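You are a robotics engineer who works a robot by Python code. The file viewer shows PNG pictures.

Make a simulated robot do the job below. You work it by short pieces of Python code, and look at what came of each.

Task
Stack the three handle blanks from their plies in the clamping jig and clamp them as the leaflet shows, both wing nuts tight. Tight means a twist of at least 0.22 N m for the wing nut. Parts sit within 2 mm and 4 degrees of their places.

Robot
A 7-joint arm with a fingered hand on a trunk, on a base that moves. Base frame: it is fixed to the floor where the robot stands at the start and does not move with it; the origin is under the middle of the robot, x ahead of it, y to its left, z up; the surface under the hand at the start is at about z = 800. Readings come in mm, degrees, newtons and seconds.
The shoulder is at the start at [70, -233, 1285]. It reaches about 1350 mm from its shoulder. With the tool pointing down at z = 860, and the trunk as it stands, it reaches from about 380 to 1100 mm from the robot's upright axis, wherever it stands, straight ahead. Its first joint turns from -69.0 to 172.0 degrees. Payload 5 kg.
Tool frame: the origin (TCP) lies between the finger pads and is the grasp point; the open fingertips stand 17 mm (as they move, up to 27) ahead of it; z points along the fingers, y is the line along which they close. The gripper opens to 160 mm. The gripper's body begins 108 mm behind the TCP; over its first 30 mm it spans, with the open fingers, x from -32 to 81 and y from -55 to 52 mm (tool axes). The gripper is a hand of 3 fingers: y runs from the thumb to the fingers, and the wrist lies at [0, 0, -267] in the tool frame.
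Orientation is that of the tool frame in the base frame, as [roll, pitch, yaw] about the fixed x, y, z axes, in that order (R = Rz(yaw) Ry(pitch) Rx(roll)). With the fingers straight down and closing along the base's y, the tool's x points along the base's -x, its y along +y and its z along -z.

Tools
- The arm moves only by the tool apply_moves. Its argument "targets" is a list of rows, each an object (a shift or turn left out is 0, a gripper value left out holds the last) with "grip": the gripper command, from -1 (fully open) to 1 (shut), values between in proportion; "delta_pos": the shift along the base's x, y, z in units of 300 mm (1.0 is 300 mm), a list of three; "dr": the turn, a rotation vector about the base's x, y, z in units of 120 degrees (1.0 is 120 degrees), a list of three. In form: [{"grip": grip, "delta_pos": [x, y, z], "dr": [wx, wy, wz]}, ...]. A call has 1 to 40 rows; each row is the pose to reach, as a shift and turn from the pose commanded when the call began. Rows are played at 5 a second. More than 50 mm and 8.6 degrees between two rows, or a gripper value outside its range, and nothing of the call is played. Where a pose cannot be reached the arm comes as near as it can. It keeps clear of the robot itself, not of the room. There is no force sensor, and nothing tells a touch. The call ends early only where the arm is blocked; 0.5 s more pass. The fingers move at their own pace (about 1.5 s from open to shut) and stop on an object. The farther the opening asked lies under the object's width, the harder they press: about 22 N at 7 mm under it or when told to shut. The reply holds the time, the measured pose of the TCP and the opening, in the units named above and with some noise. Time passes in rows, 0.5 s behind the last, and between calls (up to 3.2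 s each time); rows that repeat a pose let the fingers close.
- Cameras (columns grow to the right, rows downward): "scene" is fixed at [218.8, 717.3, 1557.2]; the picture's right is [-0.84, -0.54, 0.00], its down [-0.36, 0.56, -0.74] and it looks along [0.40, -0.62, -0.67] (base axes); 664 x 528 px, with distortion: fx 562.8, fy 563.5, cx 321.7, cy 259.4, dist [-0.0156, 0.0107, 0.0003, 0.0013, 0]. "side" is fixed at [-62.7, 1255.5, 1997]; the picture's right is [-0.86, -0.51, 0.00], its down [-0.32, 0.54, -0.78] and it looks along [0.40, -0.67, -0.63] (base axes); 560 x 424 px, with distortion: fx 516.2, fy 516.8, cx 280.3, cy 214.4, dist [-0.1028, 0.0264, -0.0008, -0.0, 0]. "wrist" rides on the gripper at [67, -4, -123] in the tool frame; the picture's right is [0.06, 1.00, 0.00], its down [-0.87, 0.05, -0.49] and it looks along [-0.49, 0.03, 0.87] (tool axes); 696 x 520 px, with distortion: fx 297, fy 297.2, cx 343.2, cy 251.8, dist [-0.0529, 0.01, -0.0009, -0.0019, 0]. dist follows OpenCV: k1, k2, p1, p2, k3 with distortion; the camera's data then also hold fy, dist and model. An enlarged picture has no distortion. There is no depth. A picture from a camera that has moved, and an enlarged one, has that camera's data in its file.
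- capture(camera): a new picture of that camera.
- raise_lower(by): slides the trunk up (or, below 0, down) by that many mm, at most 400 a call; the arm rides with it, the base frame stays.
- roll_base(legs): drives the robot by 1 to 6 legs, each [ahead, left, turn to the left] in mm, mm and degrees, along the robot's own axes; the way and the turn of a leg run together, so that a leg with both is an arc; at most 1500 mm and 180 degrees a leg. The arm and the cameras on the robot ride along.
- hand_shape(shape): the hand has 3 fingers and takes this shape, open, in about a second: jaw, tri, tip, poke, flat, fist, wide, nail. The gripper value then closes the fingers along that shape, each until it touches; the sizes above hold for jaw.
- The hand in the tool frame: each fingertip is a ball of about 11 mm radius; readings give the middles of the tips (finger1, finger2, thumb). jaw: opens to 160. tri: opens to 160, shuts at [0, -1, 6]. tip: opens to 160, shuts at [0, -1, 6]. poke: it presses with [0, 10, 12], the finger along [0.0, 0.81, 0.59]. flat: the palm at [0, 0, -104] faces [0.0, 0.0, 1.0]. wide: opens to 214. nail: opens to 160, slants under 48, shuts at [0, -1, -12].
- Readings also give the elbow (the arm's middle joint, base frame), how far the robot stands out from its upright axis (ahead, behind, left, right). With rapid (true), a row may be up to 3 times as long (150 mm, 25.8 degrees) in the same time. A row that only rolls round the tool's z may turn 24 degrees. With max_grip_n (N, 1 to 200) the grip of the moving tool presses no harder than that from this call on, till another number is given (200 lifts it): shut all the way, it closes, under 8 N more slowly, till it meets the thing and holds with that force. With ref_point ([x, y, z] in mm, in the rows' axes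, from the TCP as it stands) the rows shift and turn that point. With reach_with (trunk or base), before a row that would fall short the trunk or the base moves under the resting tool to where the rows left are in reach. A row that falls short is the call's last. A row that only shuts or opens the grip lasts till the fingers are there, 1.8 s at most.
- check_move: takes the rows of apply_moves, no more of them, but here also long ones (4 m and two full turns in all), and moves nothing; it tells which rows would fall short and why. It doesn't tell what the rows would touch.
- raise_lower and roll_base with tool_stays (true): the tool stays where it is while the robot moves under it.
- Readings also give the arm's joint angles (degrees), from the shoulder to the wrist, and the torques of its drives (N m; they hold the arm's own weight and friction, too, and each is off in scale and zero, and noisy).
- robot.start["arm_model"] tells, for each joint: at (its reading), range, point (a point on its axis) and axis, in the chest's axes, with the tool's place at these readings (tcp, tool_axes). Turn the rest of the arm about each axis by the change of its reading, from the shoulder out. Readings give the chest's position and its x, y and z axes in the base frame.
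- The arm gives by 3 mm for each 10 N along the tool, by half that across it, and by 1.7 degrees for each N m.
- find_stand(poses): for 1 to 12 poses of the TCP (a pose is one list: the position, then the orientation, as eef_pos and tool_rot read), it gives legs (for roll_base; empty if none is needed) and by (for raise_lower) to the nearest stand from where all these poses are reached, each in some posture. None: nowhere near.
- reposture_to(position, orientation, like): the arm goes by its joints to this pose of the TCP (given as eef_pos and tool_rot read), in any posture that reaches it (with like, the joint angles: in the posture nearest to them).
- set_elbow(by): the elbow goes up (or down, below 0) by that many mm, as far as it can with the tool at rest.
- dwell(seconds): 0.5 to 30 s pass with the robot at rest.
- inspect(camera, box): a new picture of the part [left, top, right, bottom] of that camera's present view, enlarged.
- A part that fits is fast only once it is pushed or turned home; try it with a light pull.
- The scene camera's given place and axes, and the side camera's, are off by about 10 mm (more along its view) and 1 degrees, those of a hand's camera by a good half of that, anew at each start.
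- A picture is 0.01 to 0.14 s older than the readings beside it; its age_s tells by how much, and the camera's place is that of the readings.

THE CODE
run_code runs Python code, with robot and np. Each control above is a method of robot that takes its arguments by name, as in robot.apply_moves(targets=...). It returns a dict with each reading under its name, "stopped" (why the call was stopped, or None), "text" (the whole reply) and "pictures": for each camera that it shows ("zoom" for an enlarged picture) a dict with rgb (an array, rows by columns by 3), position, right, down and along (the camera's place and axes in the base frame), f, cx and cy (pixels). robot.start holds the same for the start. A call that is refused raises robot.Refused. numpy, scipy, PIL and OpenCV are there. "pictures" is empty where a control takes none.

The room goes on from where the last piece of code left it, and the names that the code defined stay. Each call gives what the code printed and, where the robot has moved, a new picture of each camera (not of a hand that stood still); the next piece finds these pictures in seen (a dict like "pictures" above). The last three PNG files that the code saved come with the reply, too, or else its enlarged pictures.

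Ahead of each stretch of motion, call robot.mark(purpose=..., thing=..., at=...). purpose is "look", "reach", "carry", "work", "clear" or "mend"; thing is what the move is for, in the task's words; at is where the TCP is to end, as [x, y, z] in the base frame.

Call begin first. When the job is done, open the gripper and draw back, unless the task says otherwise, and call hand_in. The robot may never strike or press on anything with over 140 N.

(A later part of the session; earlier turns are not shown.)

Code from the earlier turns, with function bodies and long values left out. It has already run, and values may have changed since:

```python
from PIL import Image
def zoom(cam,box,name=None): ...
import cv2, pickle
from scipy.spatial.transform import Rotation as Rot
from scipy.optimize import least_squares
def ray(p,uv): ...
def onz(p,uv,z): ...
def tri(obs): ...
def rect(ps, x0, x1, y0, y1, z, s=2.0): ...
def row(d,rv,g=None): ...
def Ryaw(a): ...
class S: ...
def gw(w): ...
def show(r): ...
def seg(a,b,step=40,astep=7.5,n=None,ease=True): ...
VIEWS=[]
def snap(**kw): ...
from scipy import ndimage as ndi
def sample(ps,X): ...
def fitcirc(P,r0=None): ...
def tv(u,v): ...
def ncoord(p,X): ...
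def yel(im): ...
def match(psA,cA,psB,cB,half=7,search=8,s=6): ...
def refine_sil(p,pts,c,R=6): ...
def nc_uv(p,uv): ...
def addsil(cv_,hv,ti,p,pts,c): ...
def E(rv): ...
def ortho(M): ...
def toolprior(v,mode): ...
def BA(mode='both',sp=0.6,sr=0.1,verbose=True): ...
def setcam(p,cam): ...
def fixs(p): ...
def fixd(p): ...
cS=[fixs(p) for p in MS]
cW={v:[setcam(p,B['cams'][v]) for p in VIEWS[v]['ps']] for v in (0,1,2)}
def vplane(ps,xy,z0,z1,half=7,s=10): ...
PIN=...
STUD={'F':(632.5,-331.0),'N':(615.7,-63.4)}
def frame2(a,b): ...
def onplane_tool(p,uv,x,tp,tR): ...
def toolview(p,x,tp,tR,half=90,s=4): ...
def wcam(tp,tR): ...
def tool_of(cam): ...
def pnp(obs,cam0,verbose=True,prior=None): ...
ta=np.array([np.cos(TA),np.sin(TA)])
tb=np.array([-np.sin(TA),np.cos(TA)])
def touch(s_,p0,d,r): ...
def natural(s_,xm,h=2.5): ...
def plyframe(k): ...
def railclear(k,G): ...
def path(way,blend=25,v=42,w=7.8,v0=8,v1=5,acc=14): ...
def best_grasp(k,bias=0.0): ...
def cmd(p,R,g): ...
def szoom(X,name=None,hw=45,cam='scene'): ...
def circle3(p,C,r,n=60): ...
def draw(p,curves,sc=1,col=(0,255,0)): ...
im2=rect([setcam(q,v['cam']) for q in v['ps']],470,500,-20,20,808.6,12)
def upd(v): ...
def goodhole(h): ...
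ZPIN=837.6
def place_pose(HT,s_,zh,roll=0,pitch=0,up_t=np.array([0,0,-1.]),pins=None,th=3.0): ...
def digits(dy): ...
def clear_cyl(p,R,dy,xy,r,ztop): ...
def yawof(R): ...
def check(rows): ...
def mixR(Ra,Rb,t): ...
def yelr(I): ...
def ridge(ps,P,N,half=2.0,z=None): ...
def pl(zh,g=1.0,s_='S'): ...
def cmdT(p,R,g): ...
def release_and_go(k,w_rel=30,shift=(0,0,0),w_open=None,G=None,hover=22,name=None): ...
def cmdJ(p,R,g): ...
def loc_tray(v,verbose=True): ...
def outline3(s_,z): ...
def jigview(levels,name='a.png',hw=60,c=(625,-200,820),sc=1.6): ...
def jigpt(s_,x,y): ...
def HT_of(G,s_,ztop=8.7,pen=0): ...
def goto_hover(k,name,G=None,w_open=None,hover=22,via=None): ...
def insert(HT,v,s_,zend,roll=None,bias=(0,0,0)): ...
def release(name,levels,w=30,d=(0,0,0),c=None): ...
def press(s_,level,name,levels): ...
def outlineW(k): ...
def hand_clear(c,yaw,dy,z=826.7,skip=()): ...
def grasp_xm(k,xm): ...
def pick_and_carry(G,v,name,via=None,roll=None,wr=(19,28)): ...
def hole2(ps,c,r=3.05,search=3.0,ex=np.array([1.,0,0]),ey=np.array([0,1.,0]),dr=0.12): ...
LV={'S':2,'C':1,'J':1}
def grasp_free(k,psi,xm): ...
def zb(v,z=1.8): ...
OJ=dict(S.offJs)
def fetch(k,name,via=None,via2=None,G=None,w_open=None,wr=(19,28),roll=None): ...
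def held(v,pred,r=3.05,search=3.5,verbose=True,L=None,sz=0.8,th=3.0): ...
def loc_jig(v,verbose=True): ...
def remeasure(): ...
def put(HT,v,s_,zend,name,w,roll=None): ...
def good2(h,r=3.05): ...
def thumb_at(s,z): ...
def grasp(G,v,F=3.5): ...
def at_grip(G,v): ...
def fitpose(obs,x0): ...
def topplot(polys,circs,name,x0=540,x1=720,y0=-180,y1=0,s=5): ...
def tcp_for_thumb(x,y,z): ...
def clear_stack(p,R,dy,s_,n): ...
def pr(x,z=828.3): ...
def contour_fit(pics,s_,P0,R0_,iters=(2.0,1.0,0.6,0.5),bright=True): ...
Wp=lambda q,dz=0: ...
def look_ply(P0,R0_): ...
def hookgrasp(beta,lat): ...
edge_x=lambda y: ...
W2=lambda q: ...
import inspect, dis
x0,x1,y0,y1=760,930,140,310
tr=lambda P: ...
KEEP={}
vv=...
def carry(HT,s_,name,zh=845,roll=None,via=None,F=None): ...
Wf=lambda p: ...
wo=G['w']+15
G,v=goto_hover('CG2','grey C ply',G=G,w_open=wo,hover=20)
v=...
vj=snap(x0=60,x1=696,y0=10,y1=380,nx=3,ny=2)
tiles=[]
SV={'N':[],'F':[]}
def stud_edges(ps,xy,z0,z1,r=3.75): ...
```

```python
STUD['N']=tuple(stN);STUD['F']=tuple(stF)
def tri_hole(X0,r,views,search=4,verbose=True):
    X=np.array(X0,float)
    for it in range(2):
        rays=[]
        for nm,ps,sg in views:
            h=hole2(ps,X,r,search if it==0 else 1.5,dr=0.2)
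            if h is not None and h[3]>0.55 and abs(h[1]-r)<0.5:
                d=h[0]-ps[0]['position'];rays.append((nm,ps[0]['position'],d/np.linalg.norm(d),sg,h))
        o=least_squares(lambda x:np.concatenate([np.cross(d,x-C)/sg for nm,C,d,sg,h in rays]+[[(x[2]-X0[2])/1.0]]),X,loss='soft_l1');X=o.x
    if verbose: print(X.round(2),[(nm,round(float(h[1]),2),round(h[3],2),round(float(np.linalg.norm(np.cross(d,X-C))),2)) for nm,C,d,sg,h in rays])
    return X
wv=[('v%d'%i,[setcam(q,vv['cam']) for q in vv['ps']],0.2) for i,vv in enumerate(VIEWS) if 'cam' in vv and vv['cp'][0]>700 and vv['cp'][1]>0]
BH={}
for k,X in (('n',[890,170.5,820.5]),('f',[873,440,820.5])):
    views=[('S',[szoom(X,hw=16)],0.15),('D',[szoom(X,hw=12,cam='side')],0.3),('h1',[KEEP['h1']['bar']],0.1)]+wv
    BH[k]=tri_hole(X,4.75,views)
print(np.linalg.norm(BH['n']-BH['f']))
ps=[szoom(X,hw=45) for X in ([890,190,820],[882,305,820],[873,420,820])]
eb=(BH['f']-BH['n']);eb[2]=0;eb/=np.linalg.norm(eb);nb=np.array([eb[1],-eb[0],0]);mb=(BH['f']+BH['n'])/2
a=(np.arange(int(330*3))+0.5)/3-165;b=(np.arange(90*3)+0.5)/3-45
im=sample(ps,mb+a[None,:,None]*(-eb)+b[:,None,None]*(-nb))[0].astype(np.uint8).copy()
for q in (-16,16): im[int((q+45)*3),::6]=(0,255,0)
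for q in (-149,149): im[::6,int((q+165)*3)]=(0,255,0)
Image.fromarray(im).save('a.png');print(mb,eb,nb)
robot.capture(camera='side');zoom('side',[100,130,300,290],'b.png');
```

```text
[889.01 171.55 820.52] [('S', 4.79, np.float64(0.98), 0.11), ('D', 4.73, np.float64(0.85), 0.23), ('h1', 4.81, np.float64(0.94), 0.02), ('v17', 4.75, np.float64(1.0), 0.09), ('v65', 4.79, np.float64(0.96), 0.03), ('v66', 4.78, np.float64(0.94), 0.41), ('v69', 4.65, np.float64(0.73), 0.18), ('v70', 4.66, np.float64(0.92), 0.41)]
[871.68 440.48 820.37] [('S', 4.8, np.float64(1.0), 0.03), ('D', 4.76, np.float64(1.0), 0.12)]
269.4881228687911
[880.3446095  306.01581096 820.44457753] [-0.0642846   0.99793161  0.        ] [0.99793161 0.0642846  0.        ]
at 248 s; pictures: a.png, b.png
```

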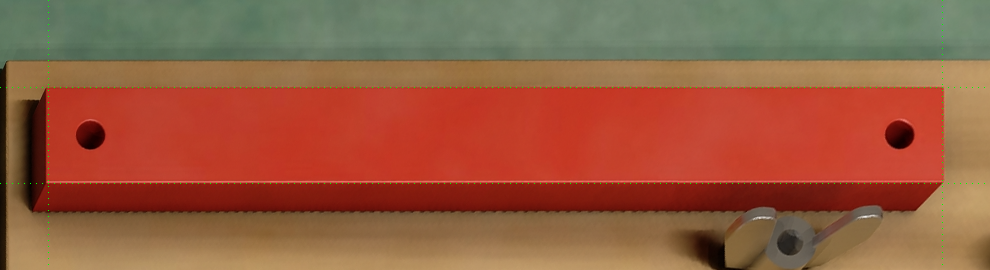

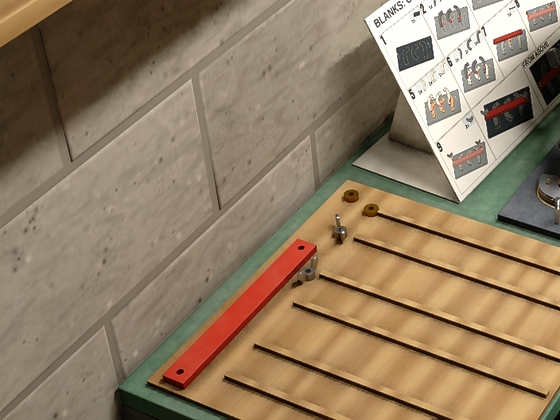

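```python
ps=[szoom(X,hw=110) for X in ([950,150,802],[950,380,802])]
x0,x1,y0,y1=820,1100,-60,520
im1=rect(ps,x0,x1,y0,y1,802.6,s=1.6)
vv=VIEWS[65];pw=[setcam(q,vv['cam']) for q in vv['ps']];vv=VIEWS[66];pw2=[setcam(q,vv['cam']) for q in vv['ps']];vv=VIEWS[52];pw3=[setcam(q,vv['cam']) for q in vv['ps']]
im2=rect(pw2+pw3,x0,x1,y0,y1,802.6,s=1.6)
for im in (im1,im2):
    for x in range(x0,x1,20): cv2.putText(im,str(x),(2,int((x1-x)*1.6)),0,0.35,(255,255,0));im[int((x1-x)*1.6)-1,::10]=(255,255,0)
    for y in range(y0,y1,40): cv2.putText(im,str(y),(int((y1-y)*1.6),12),0,0.35,(255,255,0))
Image.fromarray(np.vstack([im1,im2])).save('a.png')
```

```text
Traceback (most recent call last):
  File "code112", line 2, in <module>
    ps=[szoom(X,hw=110) for X in ([950,150,802],[950,380,802])]
        ~~~~~^^^^^^^^^^
  File "code22", line 40, in szoom
    return (fixs if cam=='scene' else fixd)(zoom(cam,[int(uv[0]-hw),int(uv[1]-hw*0.8),int(uv[0]+hw),int(uv[1]+hw*0.8)],name))
                                            ~~~~^^^^^^^^^^^^^^^^^^^^^^^^^^^^^^^^^^^^^^^^^^^^^^^^^^^^^^^^^^^^^^^^^^^^^^^^^^^^
  File "code1", line 9, in zoom
    r=robot.inspect(camera=cam,box=box)
Refused: -30 is not a number from 0 to 664
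at 248 s; pictures: 845_zoom.png
```

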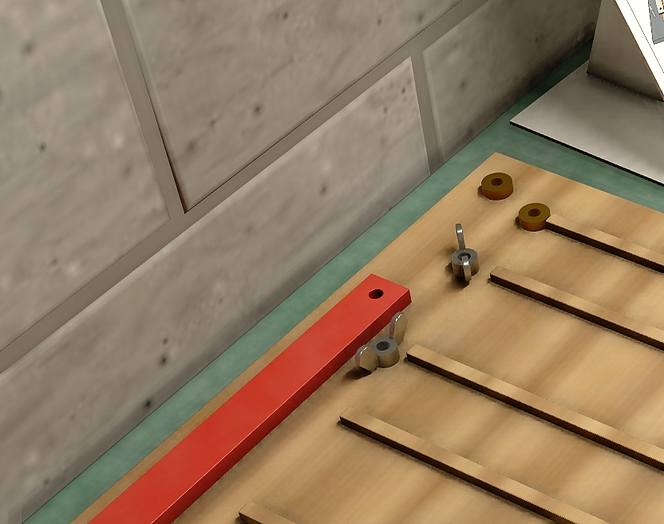

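```python
pA=szoom([950,150,802],hw=110);pB=fixs(zoom('scene',[0,230,220,406]))
x0,x1,y0,y1=820,1060,-60,520
im1=rect([pA,pB],x0,x1,y0,y1,802.6,s=1.6)
pw=[]
for i in (66,52,18):
    vv=VIEWS[i];pw+=[setcam(q,vv['cam']) for q in vv['ps']]
im2=rect(pw,x0,x1,y0,y1,802.6,s=1.6)
for im in (im1,im2):
    for x in range(x0,x1,20): cv2.putText(im,str(x),(2,int((x1-x)*1.6)),0,0.35,(255,255,0));im[int((x1-x)*1.6)-1,::10]=(255,255,0)
    for y in range(y0,y1,40): cv2.putText(im,str(y),(int((y1-y)*1.6),12),0,0.35,(255,255,0))
Image.fromarray(np.vstack([im1,im2])).save('a.png')
pD=fixd(zoom('side',[100,130,300,290]))
print(tri([(pA,(186,213)),(pD,(218,210))]),tri([(pA,(411,56)),(pD,(310,136))]))
print(onz(pA,[(430,176),(20,520),(600,48)],802.6))
```

```text
(array([967.57086351, 237.67541793, 898.71847612]), [array([-0.1, -0.5]), array([0. , 0.3])]) (array([966.99380106,  35.13912522, 899.41864406]), [array([-0.3,  1.9]), array([ 0.2, -0.9])])
[[ 962.09311878   40.99454568  802.6       ]
 [ 940.85522461  417.96880269  802.6       ]
 [ 961.27358069 -159.88614465  802.6       ]]
at 248 s; pictures: a.png
```

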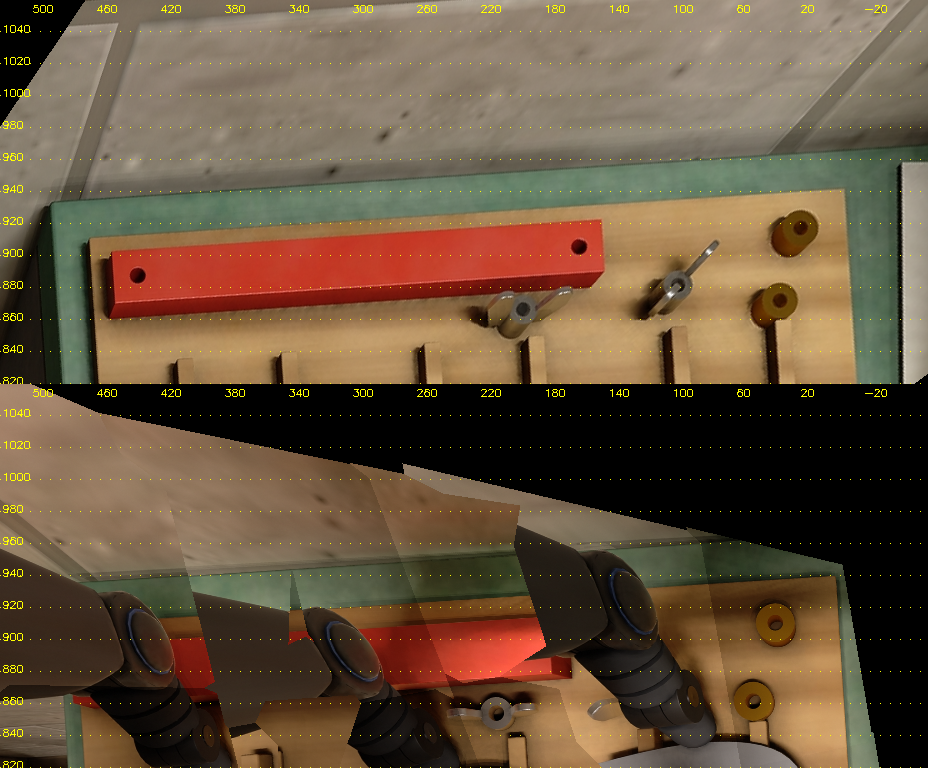

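```python
def wallim(ps,t,b0=-80,b1=420,z0=795,z1=960,s=1.5):
    b=b1-(np.arange(int((b1-b0)*s))+0.5)/s;z=z1-(np.arange(int((z1-z0)*s))+0.5)/s
    X=np.zeros((len(z),len(b),3));X[...,:2]=t*ta+b[None,:,None]*tb;X[...,2]=z[:,None];return sample(ps,X)
def hp(im,ok):
    L=np.log(im.mean(2)+10);return (ndi.gaussian_filter(L,1.2)-ndi.gaussian_filter(L,6))*ndi.binary_erosion(ok,iterations=12)
sc_=[pA,pB,fixs(zoom('scene',[0,120,200,280]))];sd_=[pD,fixd(zoom('side',[40,170,200,290]))]
cand={'side':sd_}
for i in (17,18,51,52,65,66):
    vv=VIEWS[i];cand[i]=[setcam(q,vv['cam']) for q in vv['ps']]
ts=np.arange(958,1004,2.0)
A0={t:wallim(sc_,t) for t in ts}
for k,ps in cand.items():
    o=[]
    for t in ts:
        a,oa=A0[t];b,ob=wallim(ps,t);m=oa&ob&(b.mean(2)>45);m[-25:]=False;m=ndi.binary_erosion(m,iterations=8)
        if m.sum()<1500: o.append(0);continue
        ha,hb=np.clip(hp(a,oa)[m],-.08,.08),np.clip(hp(b,ob)[m],-.08,.08);o.append(float((ha*hb).sum()/np.sqrt((ha*ha).sum()*(hb*hb).sum()+1e-9)))
    print(k,ts[np.argmax(o)],np.round(o,2).tolist())
Image.fromarray(np.vstack([wallim(p,974)[0] for p in (sc_,sd_,cand[66]+cand[18],cand[52])]).astype(np.uint8)).save('a.png')
print('bar centre ta',mb[:2]@ta)
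```

```text
side 974.0 [-0.13, -0.02, 0.12, 0.3, 0.49, 0.68, 0.83, 0.93, 0.93, 0.86, 0.72, 0.54, 0.35, 0.19, 0.06, -0.05, -0.13, -0.18, -0.22, -0.24, -0.25, -0.25, -0.23]
17 974.0 [0.14, 0.16, 0.22, 0.22, 0.23, 0.28, 0.29, 0.26, 0.31, 0.3, 0.21, 0.2, 0.25, 0.23, 0.0, 0.0, 0.0, 0.0, 0.0, 0.0, 0.0, 0.0, 0.0]
18 966.0 [0.27, 0.36, 0.41, 0.41, 0.45, 0.4, 0.0, 0.0, 0.0, 0.0, 0.0, 0.0, 0.0, 0.0, 0.0, 0.0, 0.0, 0.0, 0.0, 0.0, 0.0, 0.0, 0.0]
51 972.0 [0.01, 0.11, 0.12, 0.15, 0.14, 0.02, 0.15, 0.31, 0.02, -0.18, -0.2, -0.24, 0.0, 0.0, 0.0, 0.0, 0.0, 0.0, 0.0, 0.0, 0.0, 0.0, 0.0]
52 972.0 [0.11, 0.15, -0.01, -0.17, 0.13, 0.17, 0.44, 0.58, 0.09, -0.02, 0.01, -0.05, -0.06, -0.08, -0.08, -0.05, -0.05, -0.04, -0.04, -0.04, -0.04, -0.04, -0.04]
65 958.0 [0, 0, 0, 0, 0, 0, 0, 0, 0, 0, 0, 0, 0, 0, 0, 0, 0, 0, 0, 0, 0, 0, 0]
66 970.0 [-0.03, 0.1, 0.13, 0.04, -0.01, 0.22, 0.65, 0.39, 0.05, -0.0, 0.0, -0.01, -0.04, -0.05, -0.07, -0.05, -0.06, -0.05, -0.04, -0.05, 0.01, 0.1, 0.15]
bar centre ta 898.2575419199912
at 248 s; pictures: a.png
```

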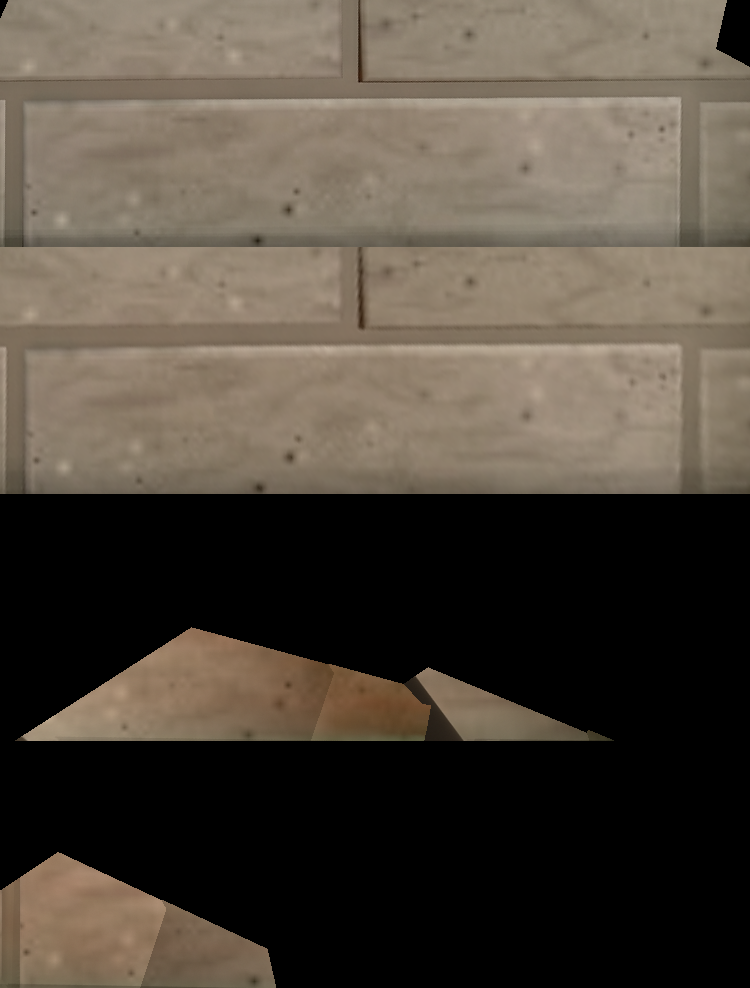

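```python
WALL=971.5
tp,tR=vj['tp'],vj['tR'];tips=np.array(S.last['fingertips']);dy=(tips[0,1]+tips[1,1])/2-tips[2,1];print(dy)
def hand_overlay(p,tp,tR,dy,sc=1):
    cv=[]
    for nm,a,b,rad in digits(dy):
        cv+=[circle3(p,tp+tR@a,rad),circle3(p,tp+tR@b,rad)]
    return draw(p,cv,sc,(255,255,0))
p1=szoom(tp+[0,0,45],hw=62);Image.fromarray(hand_overlay(p1,tp,tR,dy,1.3)).save('a.png')
p2=setcam(zoom('wrist',[380,160,660,370]),vj['cam']);im=hand_overlay(dict(p2,rgb=np.clip(p2['rgb'].astype(float)*2,0,255).astype(np.uint8)),tp,tR,dy);Image.fromarray(im).save('b.png')
pd=fixd(robot.capture(camera='side')['pictures']['side'])
for uv in ((0,145),(310,0),(150,75)):
    d=ray(pd,uv)[0];print([(t,(pd['position']+d*((t-pd['position'][:2]@ta)/(d[:2]@ta))).round(0)) for t in (720,770,820)])
Rb=Ryaw(3.7-90)
for p in ([880,313,827],[624,-196,850]):
    print(robot.find_stand(poses=[[*p,*Rot.from_matrix(Rb).as_euler('xyz',degrees=True).tolist()]])['text'])
print(robot.start['arm_model'])
```

```text
63.95
[(720, array([ 664.,  894., 1593.])), (770, array([ 715.,  869., 1564.])), (820, array([ 767.,  843., 1535.]))]
[(720, array([ 740., -279., 1511.])), (770, array([ 797., -389., 1477.])), (820, array([ 854., -498., 1442.]))]
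[(720, array([ 687.,  526., 1562.])), (770, array([ 741.,  474., 1531.])), (820, array([ 794.,  422., 1501.]))]
legs: [[75.0, 150.0, 0.0]]
by: 0.0
legs: []
by: 0.0
{'at': [112.92, 45.17, -104.6, 120.0, -83.79, 14.56, 73.58], 'range': [[-66.0, 170.0], [-23.0, 147.0], [-147.0, 147.0], [2.0, 144.0], [-84.0, 84.0], [-115.0, 115.0], [-172.0, 172.0]], 'point': [[64.6, -139.9, 1.4], [64.6, -227.9, 1.8], [173.8, -347.1, 49.0], [456.2, -599.8, 160.4], [621.8, -209.2, 123.8], [645.2, -216.5, 32.8], [645.6, -217.0, -22.2]], 'axis': [[0.0, -1.0, 0.0042], [0.3932, -0.0038, -0.9194], [0.6483, -0.708, 0.2802], [-0.2162, 0.1817, 0.9593], [0.9264, -0.272, 0.2603], [0.283, 0.9591, -0.0051], [0.0074, -0.0075, -0.9999]], 'slides': [False, False, False, False, False, False, False], 'tcp': [647.2, -218.5, -233.9], 'tool_axes': [[-1.0, 0.0002, -0.0074], [0.0003, 1.0, -0.0075], [0.0074, -0.0075, -0.9999]]}
at 248 s; pictures: scene, wrist, side, a.png, b.png
```

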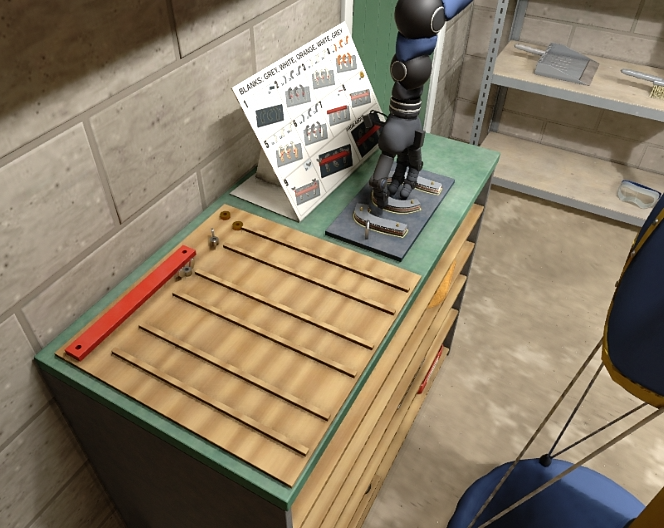

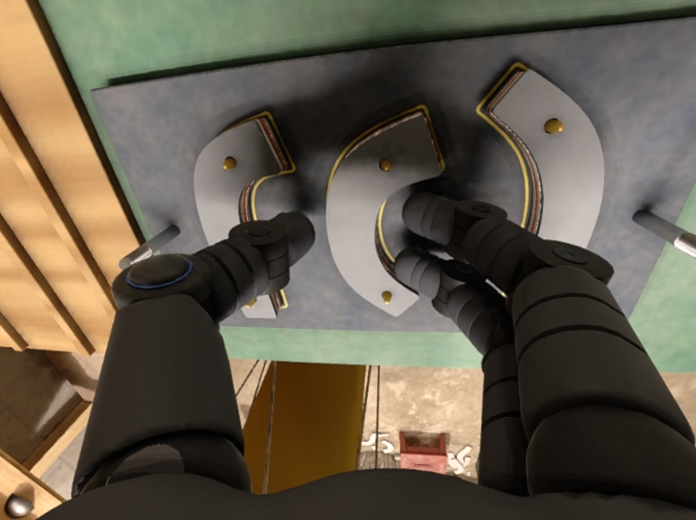

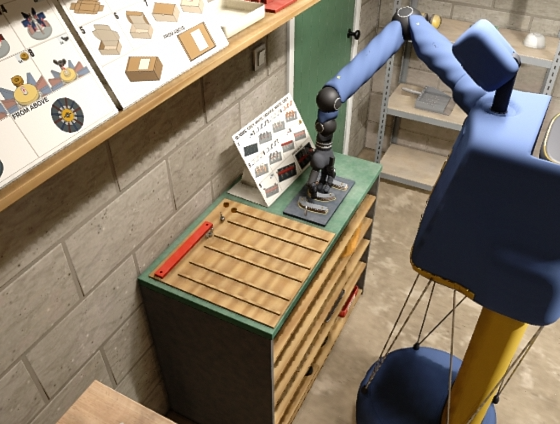

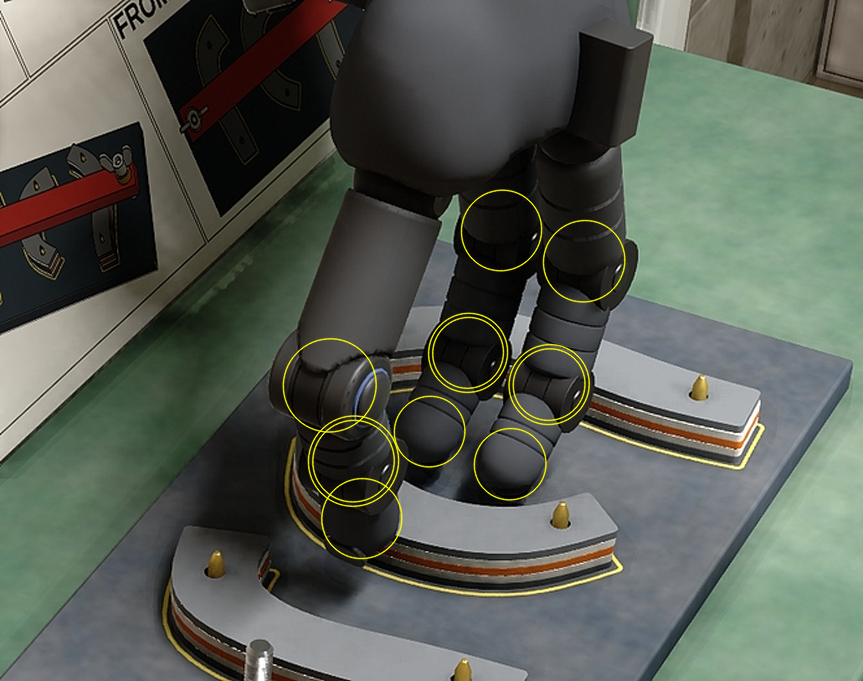

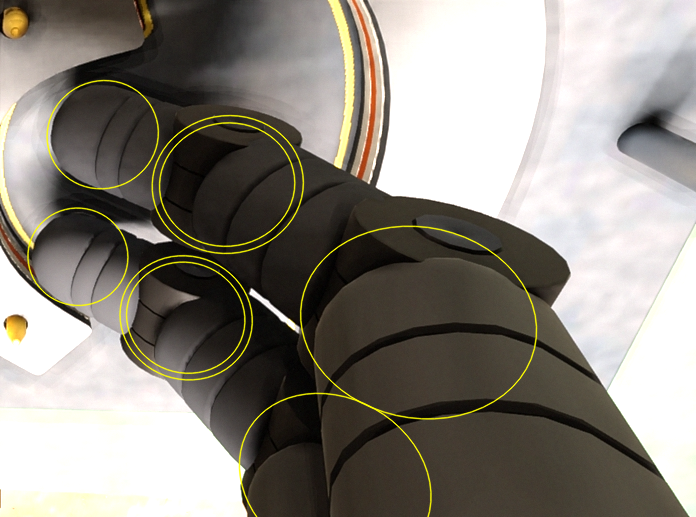

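```python
AM=robot.start['arm_model']
def fk(q,last=None):
    last=last or S.last
    Cp=np.array(last['chest position']);Ca=np.array(last['chest axes']).T
    R=np.eye(3);t=np.zeros(3);pts=[]
    for i in range(7):
        ax=np.array(AM['axis'][i]);ax/=np.linalg.norm(ax);P=np.array(AM['point'][i]);pts.append(Cp+Ca@(R@P+t))
        Ri=E(ax*(q[i]-AM['at'][i]));t=t+R@(P-Ri@P);R=R@Ri
    return Cp+Ca@(R@np.array(AM['tcp'])+t),Ca@R@np.array(AM['tool_axes']).T,np.array(pts)
p_,R_,pts=fk(S.last['joint angles']);print(p_.round(1),S.last['eef_pos'],yawof(R_),pts.round(0))
lo,hi=np.array(AM['range']).T
def ik(p,R,q0,fix=None,last=None):
    def f(q):
        a,b,_=fk(q,last);return np.r_[a-p,Rot.from_matrix(b@R.T).as_rotvec(degrees=True)*5,(q-q0)*0.003]
    o=least_squares(f,np.clip(q0,lo+0.1,hi-0.1),bounds=(lo,hi));return o.x,np.linalg.norm(o.fun[:6])
for P in ([880,313,827],[624,-196,850]):
  for yw in (-70,-86.3):
    for q0 in ([104,-10,-125,72,-57,24,170],[104,10,-140,72,-57,24,170],[100,-20,-100,72,-70,24,170]):
        q,e=ik(np.array(P,float),Ryaw(yw),np.array(q0,float));print(P,yw,q.round(0),round(e,1),fk(q)[2][3].round(0))
for yw in (-60,-75,-86.3):
    way=[(np.array([626,-185,900.]),S.R,S.g),(np.array([700,0,900.]),Ryaw(90),S.g),(np.array([800,200,900.]),Ryaw(0),S.g),(np.array([860,313,880.]),Ryaw(yw),S.g),(np.array([880,313,826.]),Ryaw(yw),S.g)]
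    rr=[]
    acc=np.zeros(3)
    try: check(path(way,w=10))
    except Exception as e: print(e)
```

```text
[ 624.4 -181.8  848.3] [626.0, -185.6, 844.2] 175.25778363390057 [[  71. -145. 1283.]
 [  71. -233. 1283.]
 [ 190. -345. 1321.]
 [ 496. -585. 1394.]
 [ 624. -225. 1207.]
 [ 625. -214. 1113.]
 [ 625. -207. 1058.]]
[880, 313, 827] -70 [  90.  -23. -116.   33.  -75.   22.  129.] 0.2 [ 574.   18. 1268.]
[880, 313, 827] -70 [  90.  -23. -116.   33.  -75.   22.  129.] 0.2 [ 574.   18. 1268.]
[880, 313, 827] -70 [  90.  -23. -116.   33.  -75.   21.  129.] 0.2 [ 574.   18. 1268.]
[880, 313, 827] -86.3 [  90.  -23. -116.   33.  -75.   21.  145.] 0.2 [ 574.   18. 1268.]
[880, 313, 827] -86.3 [  90.  -23. -116.   33.  -75.   22.  145.] 0.2 [ 574.   18. 1268.]
[880, 313, 827] -86.3 [  90.  -23. -116.   33.  -75.   21.  145.] 0.2 [ 574.   18. 1267.]
[624, -196, 850] -70 [ 118.   32. -140.  122.  -49.    3.  152.] 0.0 [ 520. -506. 1485.]
[624, -196, 850] -70 [ 118.   31. -141.  122.  -48.    3.  152.] 0.0 [ 520. -500. 1492.]
[624, -196, 850] -70 [ 104.   41. -119.  121.  -68.   -1.  148.] 0.0 [ 510. -573. 1373.]
[624, -196, 850] -86.3 [ 116.   33. -138.  122.  -51.    3.  167.] 0.0 [ 519. -514. 1475.]
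[624, -196, 850] -86.3 [ 117.   32. -140.  122.  -50.    3.  168.] 0.0 [ 520. -507. 1484.]
[624, -196, 850] -86.3 [ 103.   41. -118.  121.  -69.   -1.  164.] 0.0 [ 509. -576. 1365.]
29 would fall short: row 21, 22, 23, 24, 25, 26, 27, 28, 29 (row 21: joint 3, 7 at its end (1 is at the shoulder); short by 5.0 mm and 71.0 degrees; another posture of the arm reaches the last pose; with reach_with the robot looks for a place from which the rows are in reach)
fingertips at the last pose, as now bent (base frame): [[900.0, 343.0, 821.0], [915.0, 317.0, 821.0], [852.0, 298.0, 822.0]]
31 would fall short: row 21, 22, 23, 24, 25, 26, 27, 28, 29, 30, 31 (row 21: joint 3, 7 at its end (1 is at the shoulder); short by 4.0 mm and 74.0 degrees; another posture of the arm reaches the last pose; with reach_with the robot looks for a place from which the rows are in reach)
fingertips at the last pose, as now bent (base frame): [[906.0, 337.0, 821.0], [914.0, 308.0, 821.0], [848.0, 306.0, 822.0]]
32 would fall short: row 21, 22, 23, 24, 25, 26, 27, 28, 29, 30, 31, 32 (row 21: joint 3, 7 at its end (1 is at the shoulder); short by 3.0 mm and 74.0 degrees; another posture of the arm reaches the last pose; with reach_with the robot looks for a place from which the rows are in reach)
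fingertips at the last pose, as now bent (base frame): [[910.0, 331.0, 821.0], [912.0, 301.0, 821.0], [847.0, 312.0, 822.0]]
at 248 s; pictures: scene, wrist, side
```

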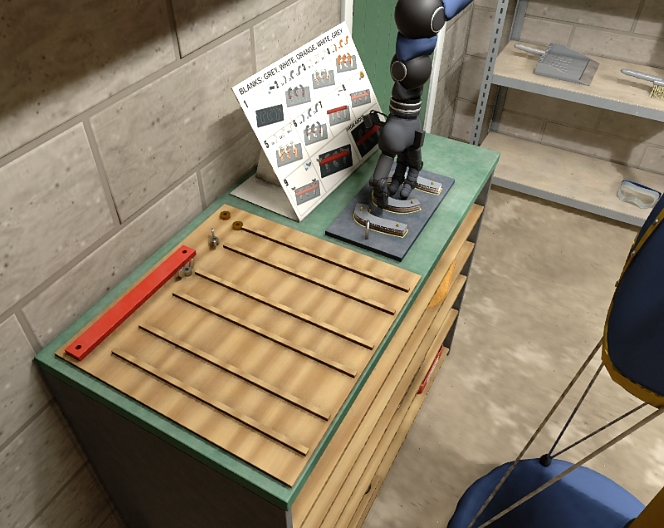

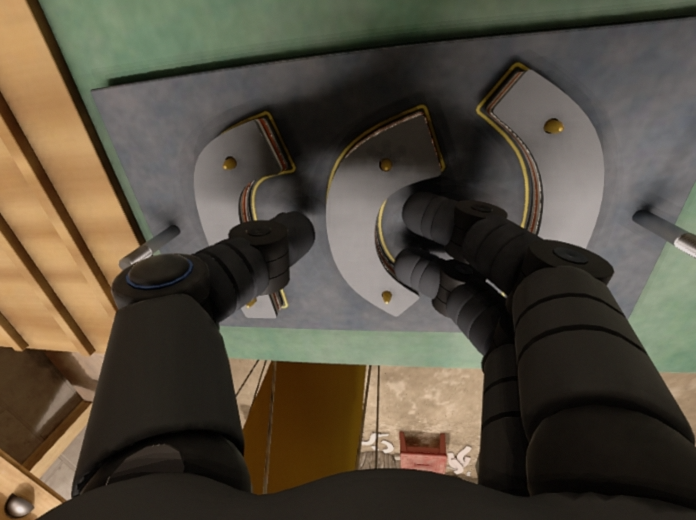

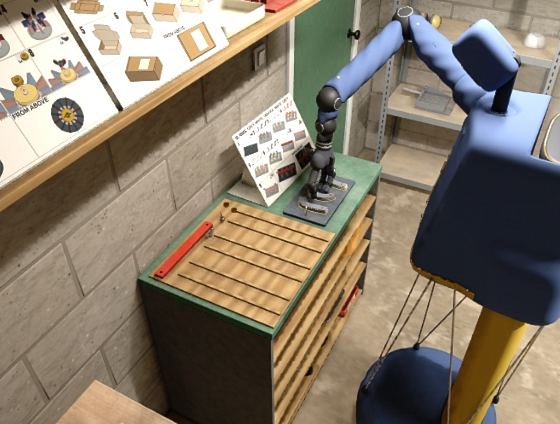

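```python
def mkrows(poses,p0=None,R0=None):
    p0=S.p if p0 is None else p0;R0=S.R if R0 is None else R0
    prev=np.zeros(3);out=[]
    for p,R,g in poses:
        rv=Rot.from_matrix(R@R0.T).as_rotvec(degrees=True);th=np.linalg.norm(rv)
        if th>1e-6:
            rv=min([rv*(th+k*360)/th for k in (-2,-1,0,1)],key=lambda x:np.linalg.norm(x-prev))
        prev=rv;out.append(row(np.array(p)-p0,rv,g))
    return out
def play(poses,quiet=False,**kw):
    r=robot.apply_moves(targets=mkrows(poses),**kw)
    S.p,S.R,S.g=np.array(poses[-1][0],float),poses[-1][1],poses[-1][2]; S.last=r
    S.log.append((S.p.copy(),S.R.copy(),S.g,{k:v for k,v in r.items() if k not in('pictures',)}))
    if not quiet or r['stopped']: show(r)
    return r
def check(rows): print(len(rows),robot.check_move(targets=mkrows(rows))['text'])
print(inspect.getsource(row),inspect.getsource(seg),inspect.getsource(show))
for yw in (-86.3,-92):
    way=[(np.array([626,-185,900.]),S.R,S.g),(np.array([700,0,900.]),Ryaw(90),S.g),(np.array([800,200,900.]),Ryaw(0),S.g),(np.array([860,313,880.]),Ryaw(yw),S.g),(np.array([880,313,826.]),Ryaw(yw),S.g)]
    check(path(way,w=10))
    check(path(way+[(np.array([860,313,900.]),Ryaw(yw),S.g),(np.array([740,100,900.]),Ryaw(yw),S.g),(np.array([624,-196,900.]),Ryaw(yw),S.g),(np.array([624,-196,848.]),Ryaw(yw),S.g)],w=25,v=100))
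```

```text
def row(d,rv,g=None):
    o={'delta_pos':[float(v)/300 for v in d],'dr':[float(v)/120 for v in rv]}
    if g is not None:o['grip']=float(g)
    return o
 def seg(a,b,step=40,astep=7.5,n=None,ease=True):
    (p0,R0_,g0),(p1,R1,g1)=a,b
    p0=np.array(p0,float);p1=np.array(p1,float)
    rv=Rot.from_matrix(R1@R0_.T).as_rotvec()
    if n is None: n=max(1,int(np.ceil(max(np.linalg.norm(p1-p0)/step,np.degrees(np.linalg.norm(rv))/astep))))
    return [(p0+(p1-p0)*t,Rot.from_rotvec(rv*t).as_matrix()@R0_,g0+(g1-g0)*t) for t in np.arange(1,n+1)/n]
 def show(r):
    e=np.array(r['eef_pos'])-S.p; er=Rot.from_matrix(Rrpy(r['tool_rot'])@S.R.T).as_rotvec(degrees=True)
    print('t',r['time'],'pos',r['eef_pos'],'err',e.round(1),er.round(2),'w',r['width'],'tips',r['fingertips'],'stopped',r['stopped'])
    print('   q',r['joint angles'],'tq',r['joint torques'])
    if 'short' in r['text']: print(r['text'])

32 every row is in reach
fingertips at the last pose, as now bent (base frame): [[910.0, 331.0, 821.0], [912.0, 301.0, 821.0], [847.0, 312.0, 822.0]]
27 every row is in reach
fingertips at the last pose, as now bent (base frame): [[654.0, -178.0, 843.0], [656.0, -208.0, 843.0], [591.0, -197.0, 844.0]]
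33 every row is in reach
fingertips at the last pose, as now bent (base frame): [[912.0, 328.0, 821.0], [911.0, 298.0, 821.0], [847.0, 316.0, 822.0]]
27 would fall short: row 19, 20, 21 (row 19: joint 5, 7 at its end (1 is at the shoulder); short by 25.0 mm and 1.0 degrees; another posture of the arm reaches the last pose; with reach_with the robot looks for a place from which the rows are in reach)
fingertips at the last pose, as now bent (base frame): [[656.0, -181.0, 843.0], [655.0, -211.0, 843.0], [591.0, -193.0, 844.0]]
at 248 s; pictures: scene, wrist, side
```

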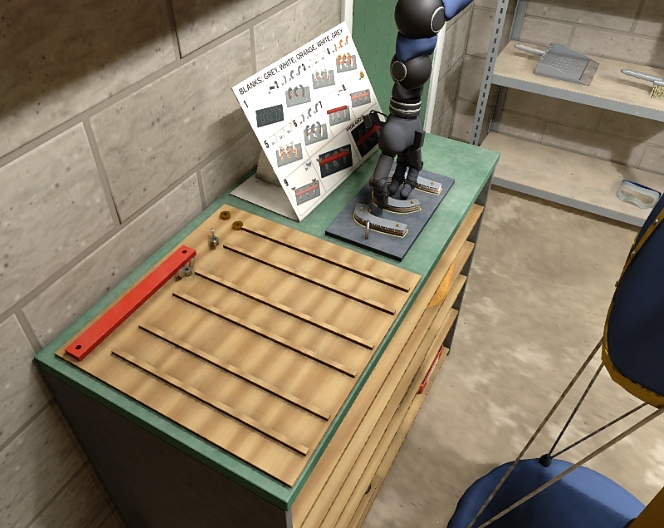

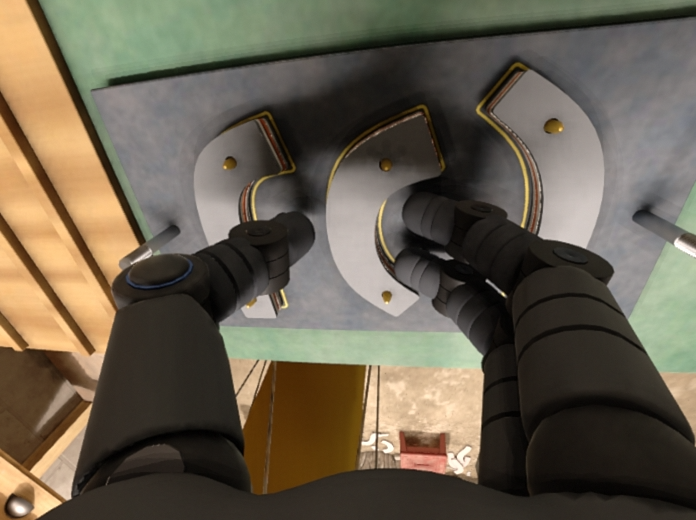

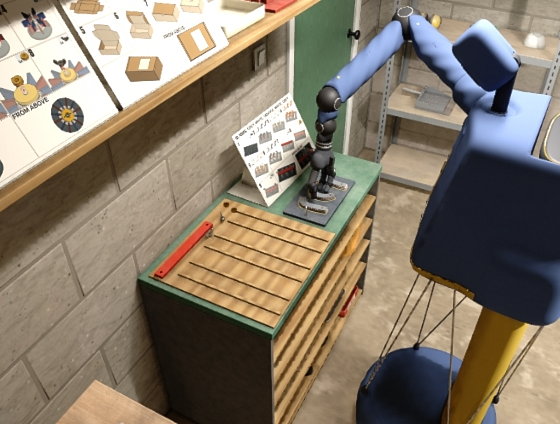

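```python
mS=(stN+stF)/2;uS=(stN-stF)/np.linalg.norm(stN-stF);tS=np.array([uS[1],-uS[0]]);yawS=np.degrees(np.arctan2(tS[1],tS[0]))-90
yawB=np.degrees(np.arctan2(nb[1],nb[0]))-90;print(mS,yawS,yawB)
for s in (-12,-10,-8,-6,-2,2,4,6,8):
    print(s,[[clear_cyl(np.r_[mS+uS*s+tS*o,848.3],Ryaw(yawS),dy,PIN[k],1.2,ZPIN)[0] for k in ('Ca','Cb')] for dy,o in ((54,0.5),(58,0.5),(60,1.0))])
def wallclear(p,R,dy):
    m=-1e9
    for nm,a,b,rad in digits(dy):
        for q in (a,b):
            for dx in ((0,) if nm[-1]!='m' else (-12,12)): m=max(m,(p+R@(q+[dx,0,0]))[:2]@ta+rad)
    for q in ([85,25,-125],[85,-30,-125],[-35,55,-135],[-35,-57,-135],[35,55,-135],[35,-57,-135]): m=max(m,(p+R@np.array(q))[:2]@ta)
    return WALL-m
sB=4.0;cB=mb[:2]+eb[:2]*sB+nb[:2]*0.5;cB0=cB-nb[:2]*2.5;Rb=Ryaw(yawB);g=gw(42)
S.offT=np.array([1.2,1.5,2.5])
p1=S.p.copy()
way=[(np.r_[p1[:2],866],S.R,g),(np.r_[p1[:2]+[4,14],892],Ryaw(163),g),(np.array([715,55,905.]),Ryaw(50),g),(np.array([815,272,898.]),Ryaw(-66),g),cmdT([*(cB0-nb[:2]*16),878],Rb,g),cmdT([*(cB0-nb[:2]*2),858],Rb,g),cmdT([*(cB0-nb[:2]*2),846],Rb,g)]
rows=path(way,blend=20,v0=7,v1=4,w=8.5,v=45);check(rows)
print([round(wallclear(p+S.offT,R,64)) for p,R,g_ in rows],wallclear(np.r_[cB0,827],Rb,64),wallclear(np.r_[cB,827],Rb,54))
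```

```text
[ 624.48359865 -197.79259752] -86.29188517677147 -86.31422227279997
-12 [[3.9, -0.2], [2.5, -1.5], [2.1, -2.5]]
-10 [[2.8, 0.8], [1.3, -0.3], [0.9, -1.2]]
-8 [[1.9, 2.1], [0.3, 1.0], [-0.1, 0.3]]
-6 [[1.2, 3.5], [-0.4, 2.6], [-0.9, 1.9]]
-2 [[0.7, 5.1], [-1.1, 4.3], [-1.5, 3.7]]
2 [[1.2, 2.2], [-0.5, 1.1], [-0.9, 0.4]]
4 [[1.8, 0.9], [0.2, -0.3], [-0.1, -1.1]]
6 [[2.7, -0.2], [1.2, -1.5], [0.8, -2.4]]
8 [[3.8, -1.0], [2.4, -2.4], [2.0, -3.5]]
36 every row is in reach
fingertips at the last pose, as now bent (base frame): [[905.0, 326.0, 839.0], [907.0, 297.0, 839.0], [842.0, 307.0, 840.0]]
[269, 266, 262, 257, 252, 249, 248, 242, 232, 224, 217, 210, 202, 196, 191, 187, 185, 181, 177, 175, 173, 173, 156, 140, 125, 111, 98, 87, 76, 67, 55, 39, 27, 14, 7, 6] 4.259056327852363 4.1882061276060085
at 248 s; pictures: scene, wrist, side
```

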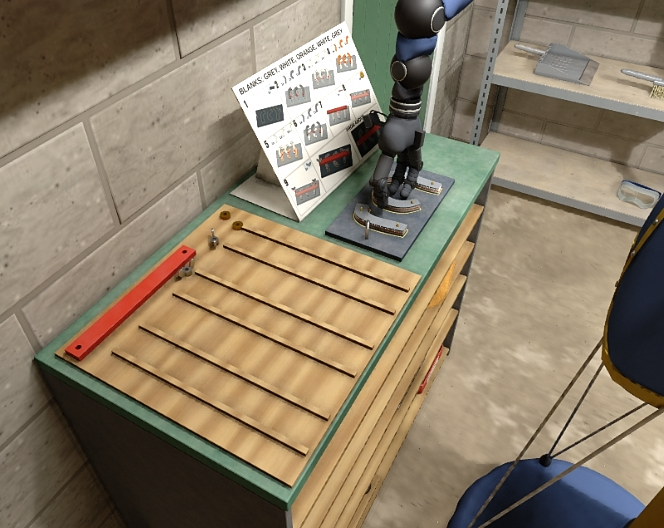

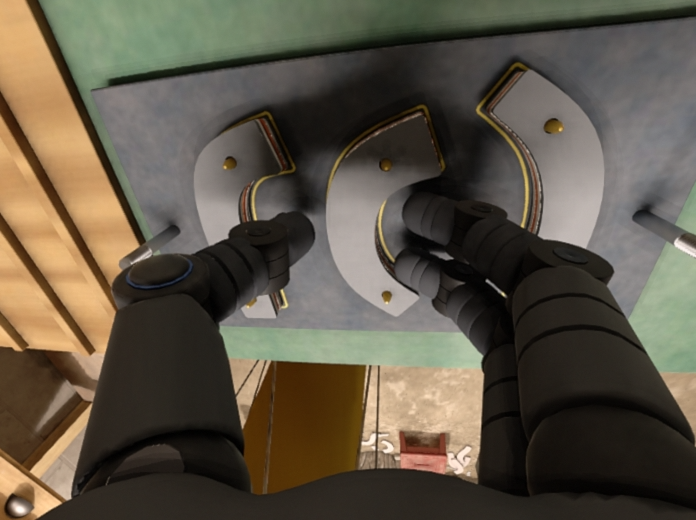

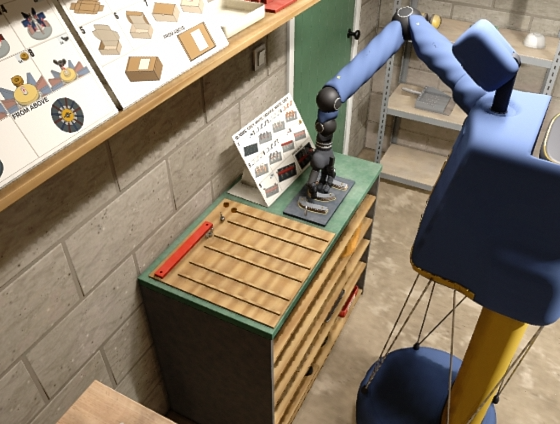

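```python
sB=1.5;cB=mb[:2]+eb[:2]*sB+nb[:2]*0.5;cB0=cB-nb[:2]*2.5
way=[(np.r_[p1[:2],866],S.R,g),(np.r_[p1[:2]+[4,14],892],Ryaw(163),g),(np.array([715,55,905.]),Ryaw(50),g),(np.array([815,272,898.]),Ryaw(-66),g),cmdT([*(cB0-nb[:2]*20),880],Rb,g),cmdT([*(cB0-nb[:2]*5),860],Rb,g),cmdT([*(cB0-nb[:2]*4),848],Rb,g)]
rows=path(way,blend=20,v0=7,v1=3,w=8.5,v=45)
robot.mark(purpose='reach',thing='red clamp bar',at=[*cB.round(1).tolist(),826.5])
r=play(rows)
v=snap(x0=60,x1=640,y0=0,y1=470,nx=3,ny=3)
print(S.last['elbow'],S.last['chest position'])
szoom([880,306,850],'a.png',75)
```

```text
t 256.0 pos [872.8, 306.8, 845.5] err [-0.3  1.2  0. ] [-0.01 -0.07 -0.17] w 41.7 tips [[15.6, 31.0, 5.7], [-14.6, 31.1, 5.7], [0.1, -32.9, 4.6]] stopped None
   q [92.6, -20.1, -113.8, 40.7, -75.3, 19.8, 149.4] tq [59.55, 2.93, 16.24, -6.19, -0.09, -0.1, 0.42]
[583.5, -6.9, 1297.8] [8.0, -0.7, 1286.2]
at 256 s; pictures: scene, wrist, side, a.png
```

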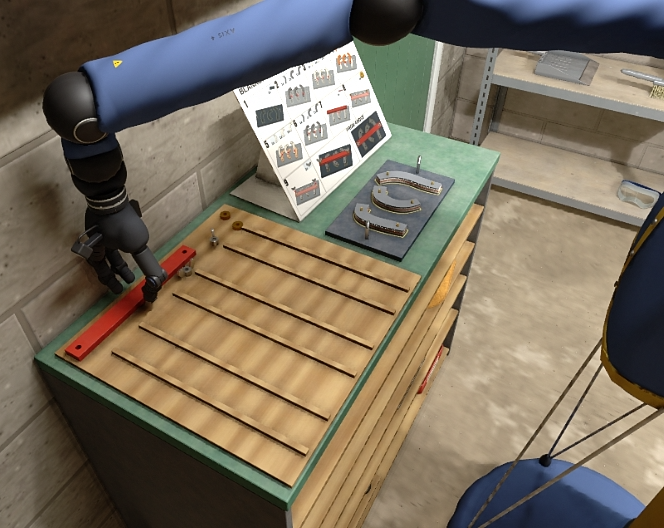

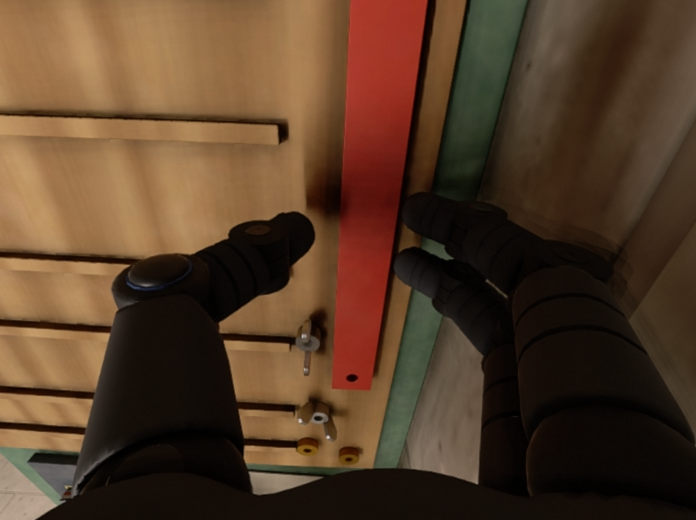

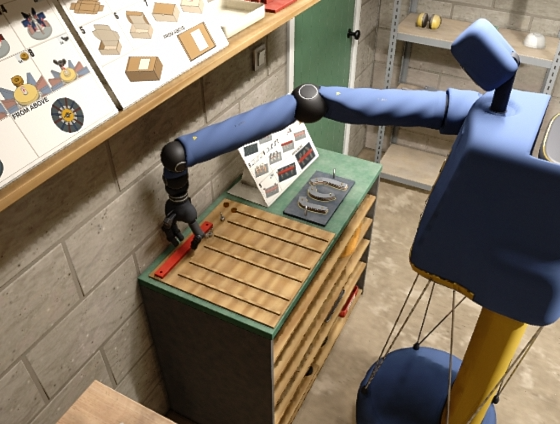

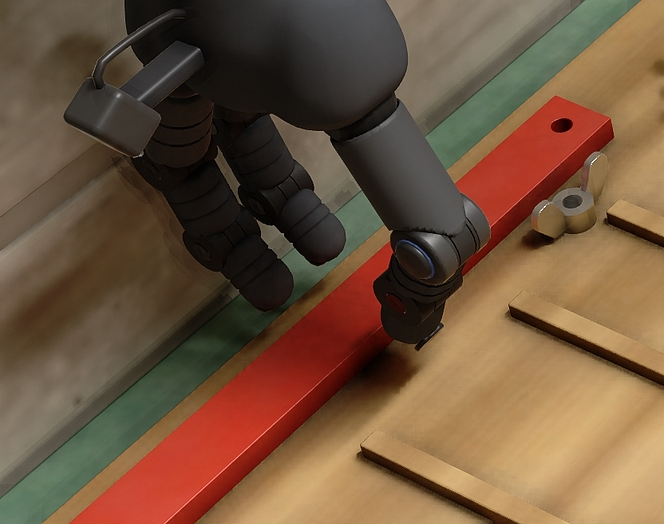

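```python
LB=269.6
def redness(I): return (I[...,0]-I[...,1])/(I.sum(-1)+30)
def bar_obs(ps,P,R,half,edges=(-16,16),holes=(-1,1),ends=()):
    # bar frame: x across, y along, z up, origin at the middle of the top face
    C=ps[0]['position'];out=[]
    ts=np.arange(-half-0.8,half+0.81,0.08)
    pts=[(np.array([e,u,0.]),np.array([np.sign(e),0,0.])) for e in edges for u in np.arange(-145,146,5)]+[(np.array([t,e,0.]),np.array([0,np.sign(e),0.])) for e in ends for t in np.arange(-12,13,3)]
    Q=np.array([q for q,n in pts]);N=np.array([n for q,n in pts]);X=P+(Q[:,None]+ts[None,:,None]*N[:,None])@R.T
    I,ok=sample(ps,X);rd=redness(I);gq=ndi.gaussian_filter1d(rd,2,axis=1,order=1)
    for i in range(len(Q)):
        if not ok[i].all() or rd[i,:4].mean()<0.36 or rd[i,-4:].mean()>0.3: continue
        a,b=I[i,:4].mean(0),I[i,-4:].mean(0)
        k0=gq[i].argmin()
        if k0<9 or k0>len(ts)-10: continue
        a,b=I[i,k0-9:k0-6].mean(0),I[i,k0+7:k0+10].mean(0);al=(I[i,k0-9:k0+10]-b)@(a-b)/((a-b)@(a-b)+1e-6)
        t=ts[k0-9]-0.04+0.08*np.clip(al,0,1).sum();d=P+R@(Q[i]+t*N[i])-C
        out.append(('e',C,d/np.linalg.norm(d),Q[i],N[i],0.12))
    for sgn in holes:
        q=np.array([0,sgn*LB/2,0.]);h=hole2(ps,P+R@q,4.77,min(half+1,4),R[:,0],R[:,1],dr=0.2)
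        if h is not None and h[3]>0.5 and abs(h[1]-4.77)<0.5:
            d=h[0]-C;d/=np.linalg.norm(d)
            out+=[('h',C,d,q,np.array(n),0.06) for n in ([1.,0,0],[0,1.,0])]
    return out
def bar_res(obs,P,R):
    C=(np.array([o[1] for o in obs])-P)@R;d=np.array([o[2] for o in obs])@R;Y=C+d*(-C[:,2]/d[:,2])[:,None]
    return ((Y-np.array([o[3] for o in obs]))*np.array([o[4] for o in obs])).sum(1)/np.array([o[5] for o in obs])
def bar_fit(views,P,R,halfs=(4,1.5,0.8),sp=(3,3,1.0),sr=(1,1,1)):
    P0,R0_=P,R
    for half in halfs:
        obs=sum([bar_obs(ps,P,R,half,**kw) for ps,kw in views],[])
        f=lambda x:np.r_[bar_res(obs,P0+R0_@x[:3],R0_@E(x[3:])),x[:3]/sp,x[3:]/sr]
        o=least_squares(f,np.r_[R0_.T@(P-P0),Rot.from_matrix(R0_.T@R).as_rotvec(degrees=True)],loss='soft_l1');o=least_squares(f,o.x,loss='cauchy',f_scale=1.5);P,R=P0+R0_@o.x[:3],R0_@E(o.x[3:])
    print('  bar: edges',sum(q[0]=='e' for q in obs),'holes',sum(q[0]=='h' for q in obs)//2,'res',np.median(np.abs(o.fun[:-6])).round(2),'change',o.x.round(2),'sd',np.sqrt(np.diag(np.linalg.inv(o.jac.T@o.jac))).round(2),'hole res',[round(float(e*0.06),2) for q,e in zip(obs,o.fun) if q[0]=='h'])
    return P,R
RB0=np.c_[nb,eb,[0,0,1]];PB0=np.r_[mb[:2],820.5]
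tp,tR=toolprior(v,'both');cam=wcam(tp,tR);ps=[setcam(q,cam) for q in v['ps']]
P_,R_=bar_fit([(ps,dict(holes=(-1,),ends=(-148.8,)))],PB0,RB0,sr=(0.2,0.2,0.5))
Pt,Rt=tR.T@(P_-tp),tR.T@R_
tR2=RB0@Rt.T;tp2=PB0-tR2@Pt
print('prior',tp.round(2),'true',tp2.round(2),'true-cmd',(tp2-S.p).round(2),Rot.from_matrix(tR2@S.R.T).as_rotvec(degrees=True).round(2),'bar in tool',Pt.round(2),'wall',wallclear(tp2,tR2,64))
v['tp'],v['tR'],v['cam']=tp2,tR2,wcam(tp2,tR2)
p=szoom([880,306,850],hw=60);Image.fromarray(hand_overlay(p,tp2,tR2,64)).save('b.png')
jigview(LV,'a.png',hw=62);
```

```text
bar: edges 80 holes 1 res 0.27 change [-0.66 -0.38 -1.46 -0.25 -0.05 -0.04] sd [0.02 0.46 0.16 0.11 0.16 0.01] hole res [-0.05, 0.67]
prior [872.51 306.71 845.55] true [873.17 307.01 847.02] true-cmd [0.11 1.38 1.52] [ 0.21 -0.01 -0.12] bar in tool [-1.39  7.12 26.52] wall 9.198151854697699
at 256 s; pictures: b.png, a.png
```

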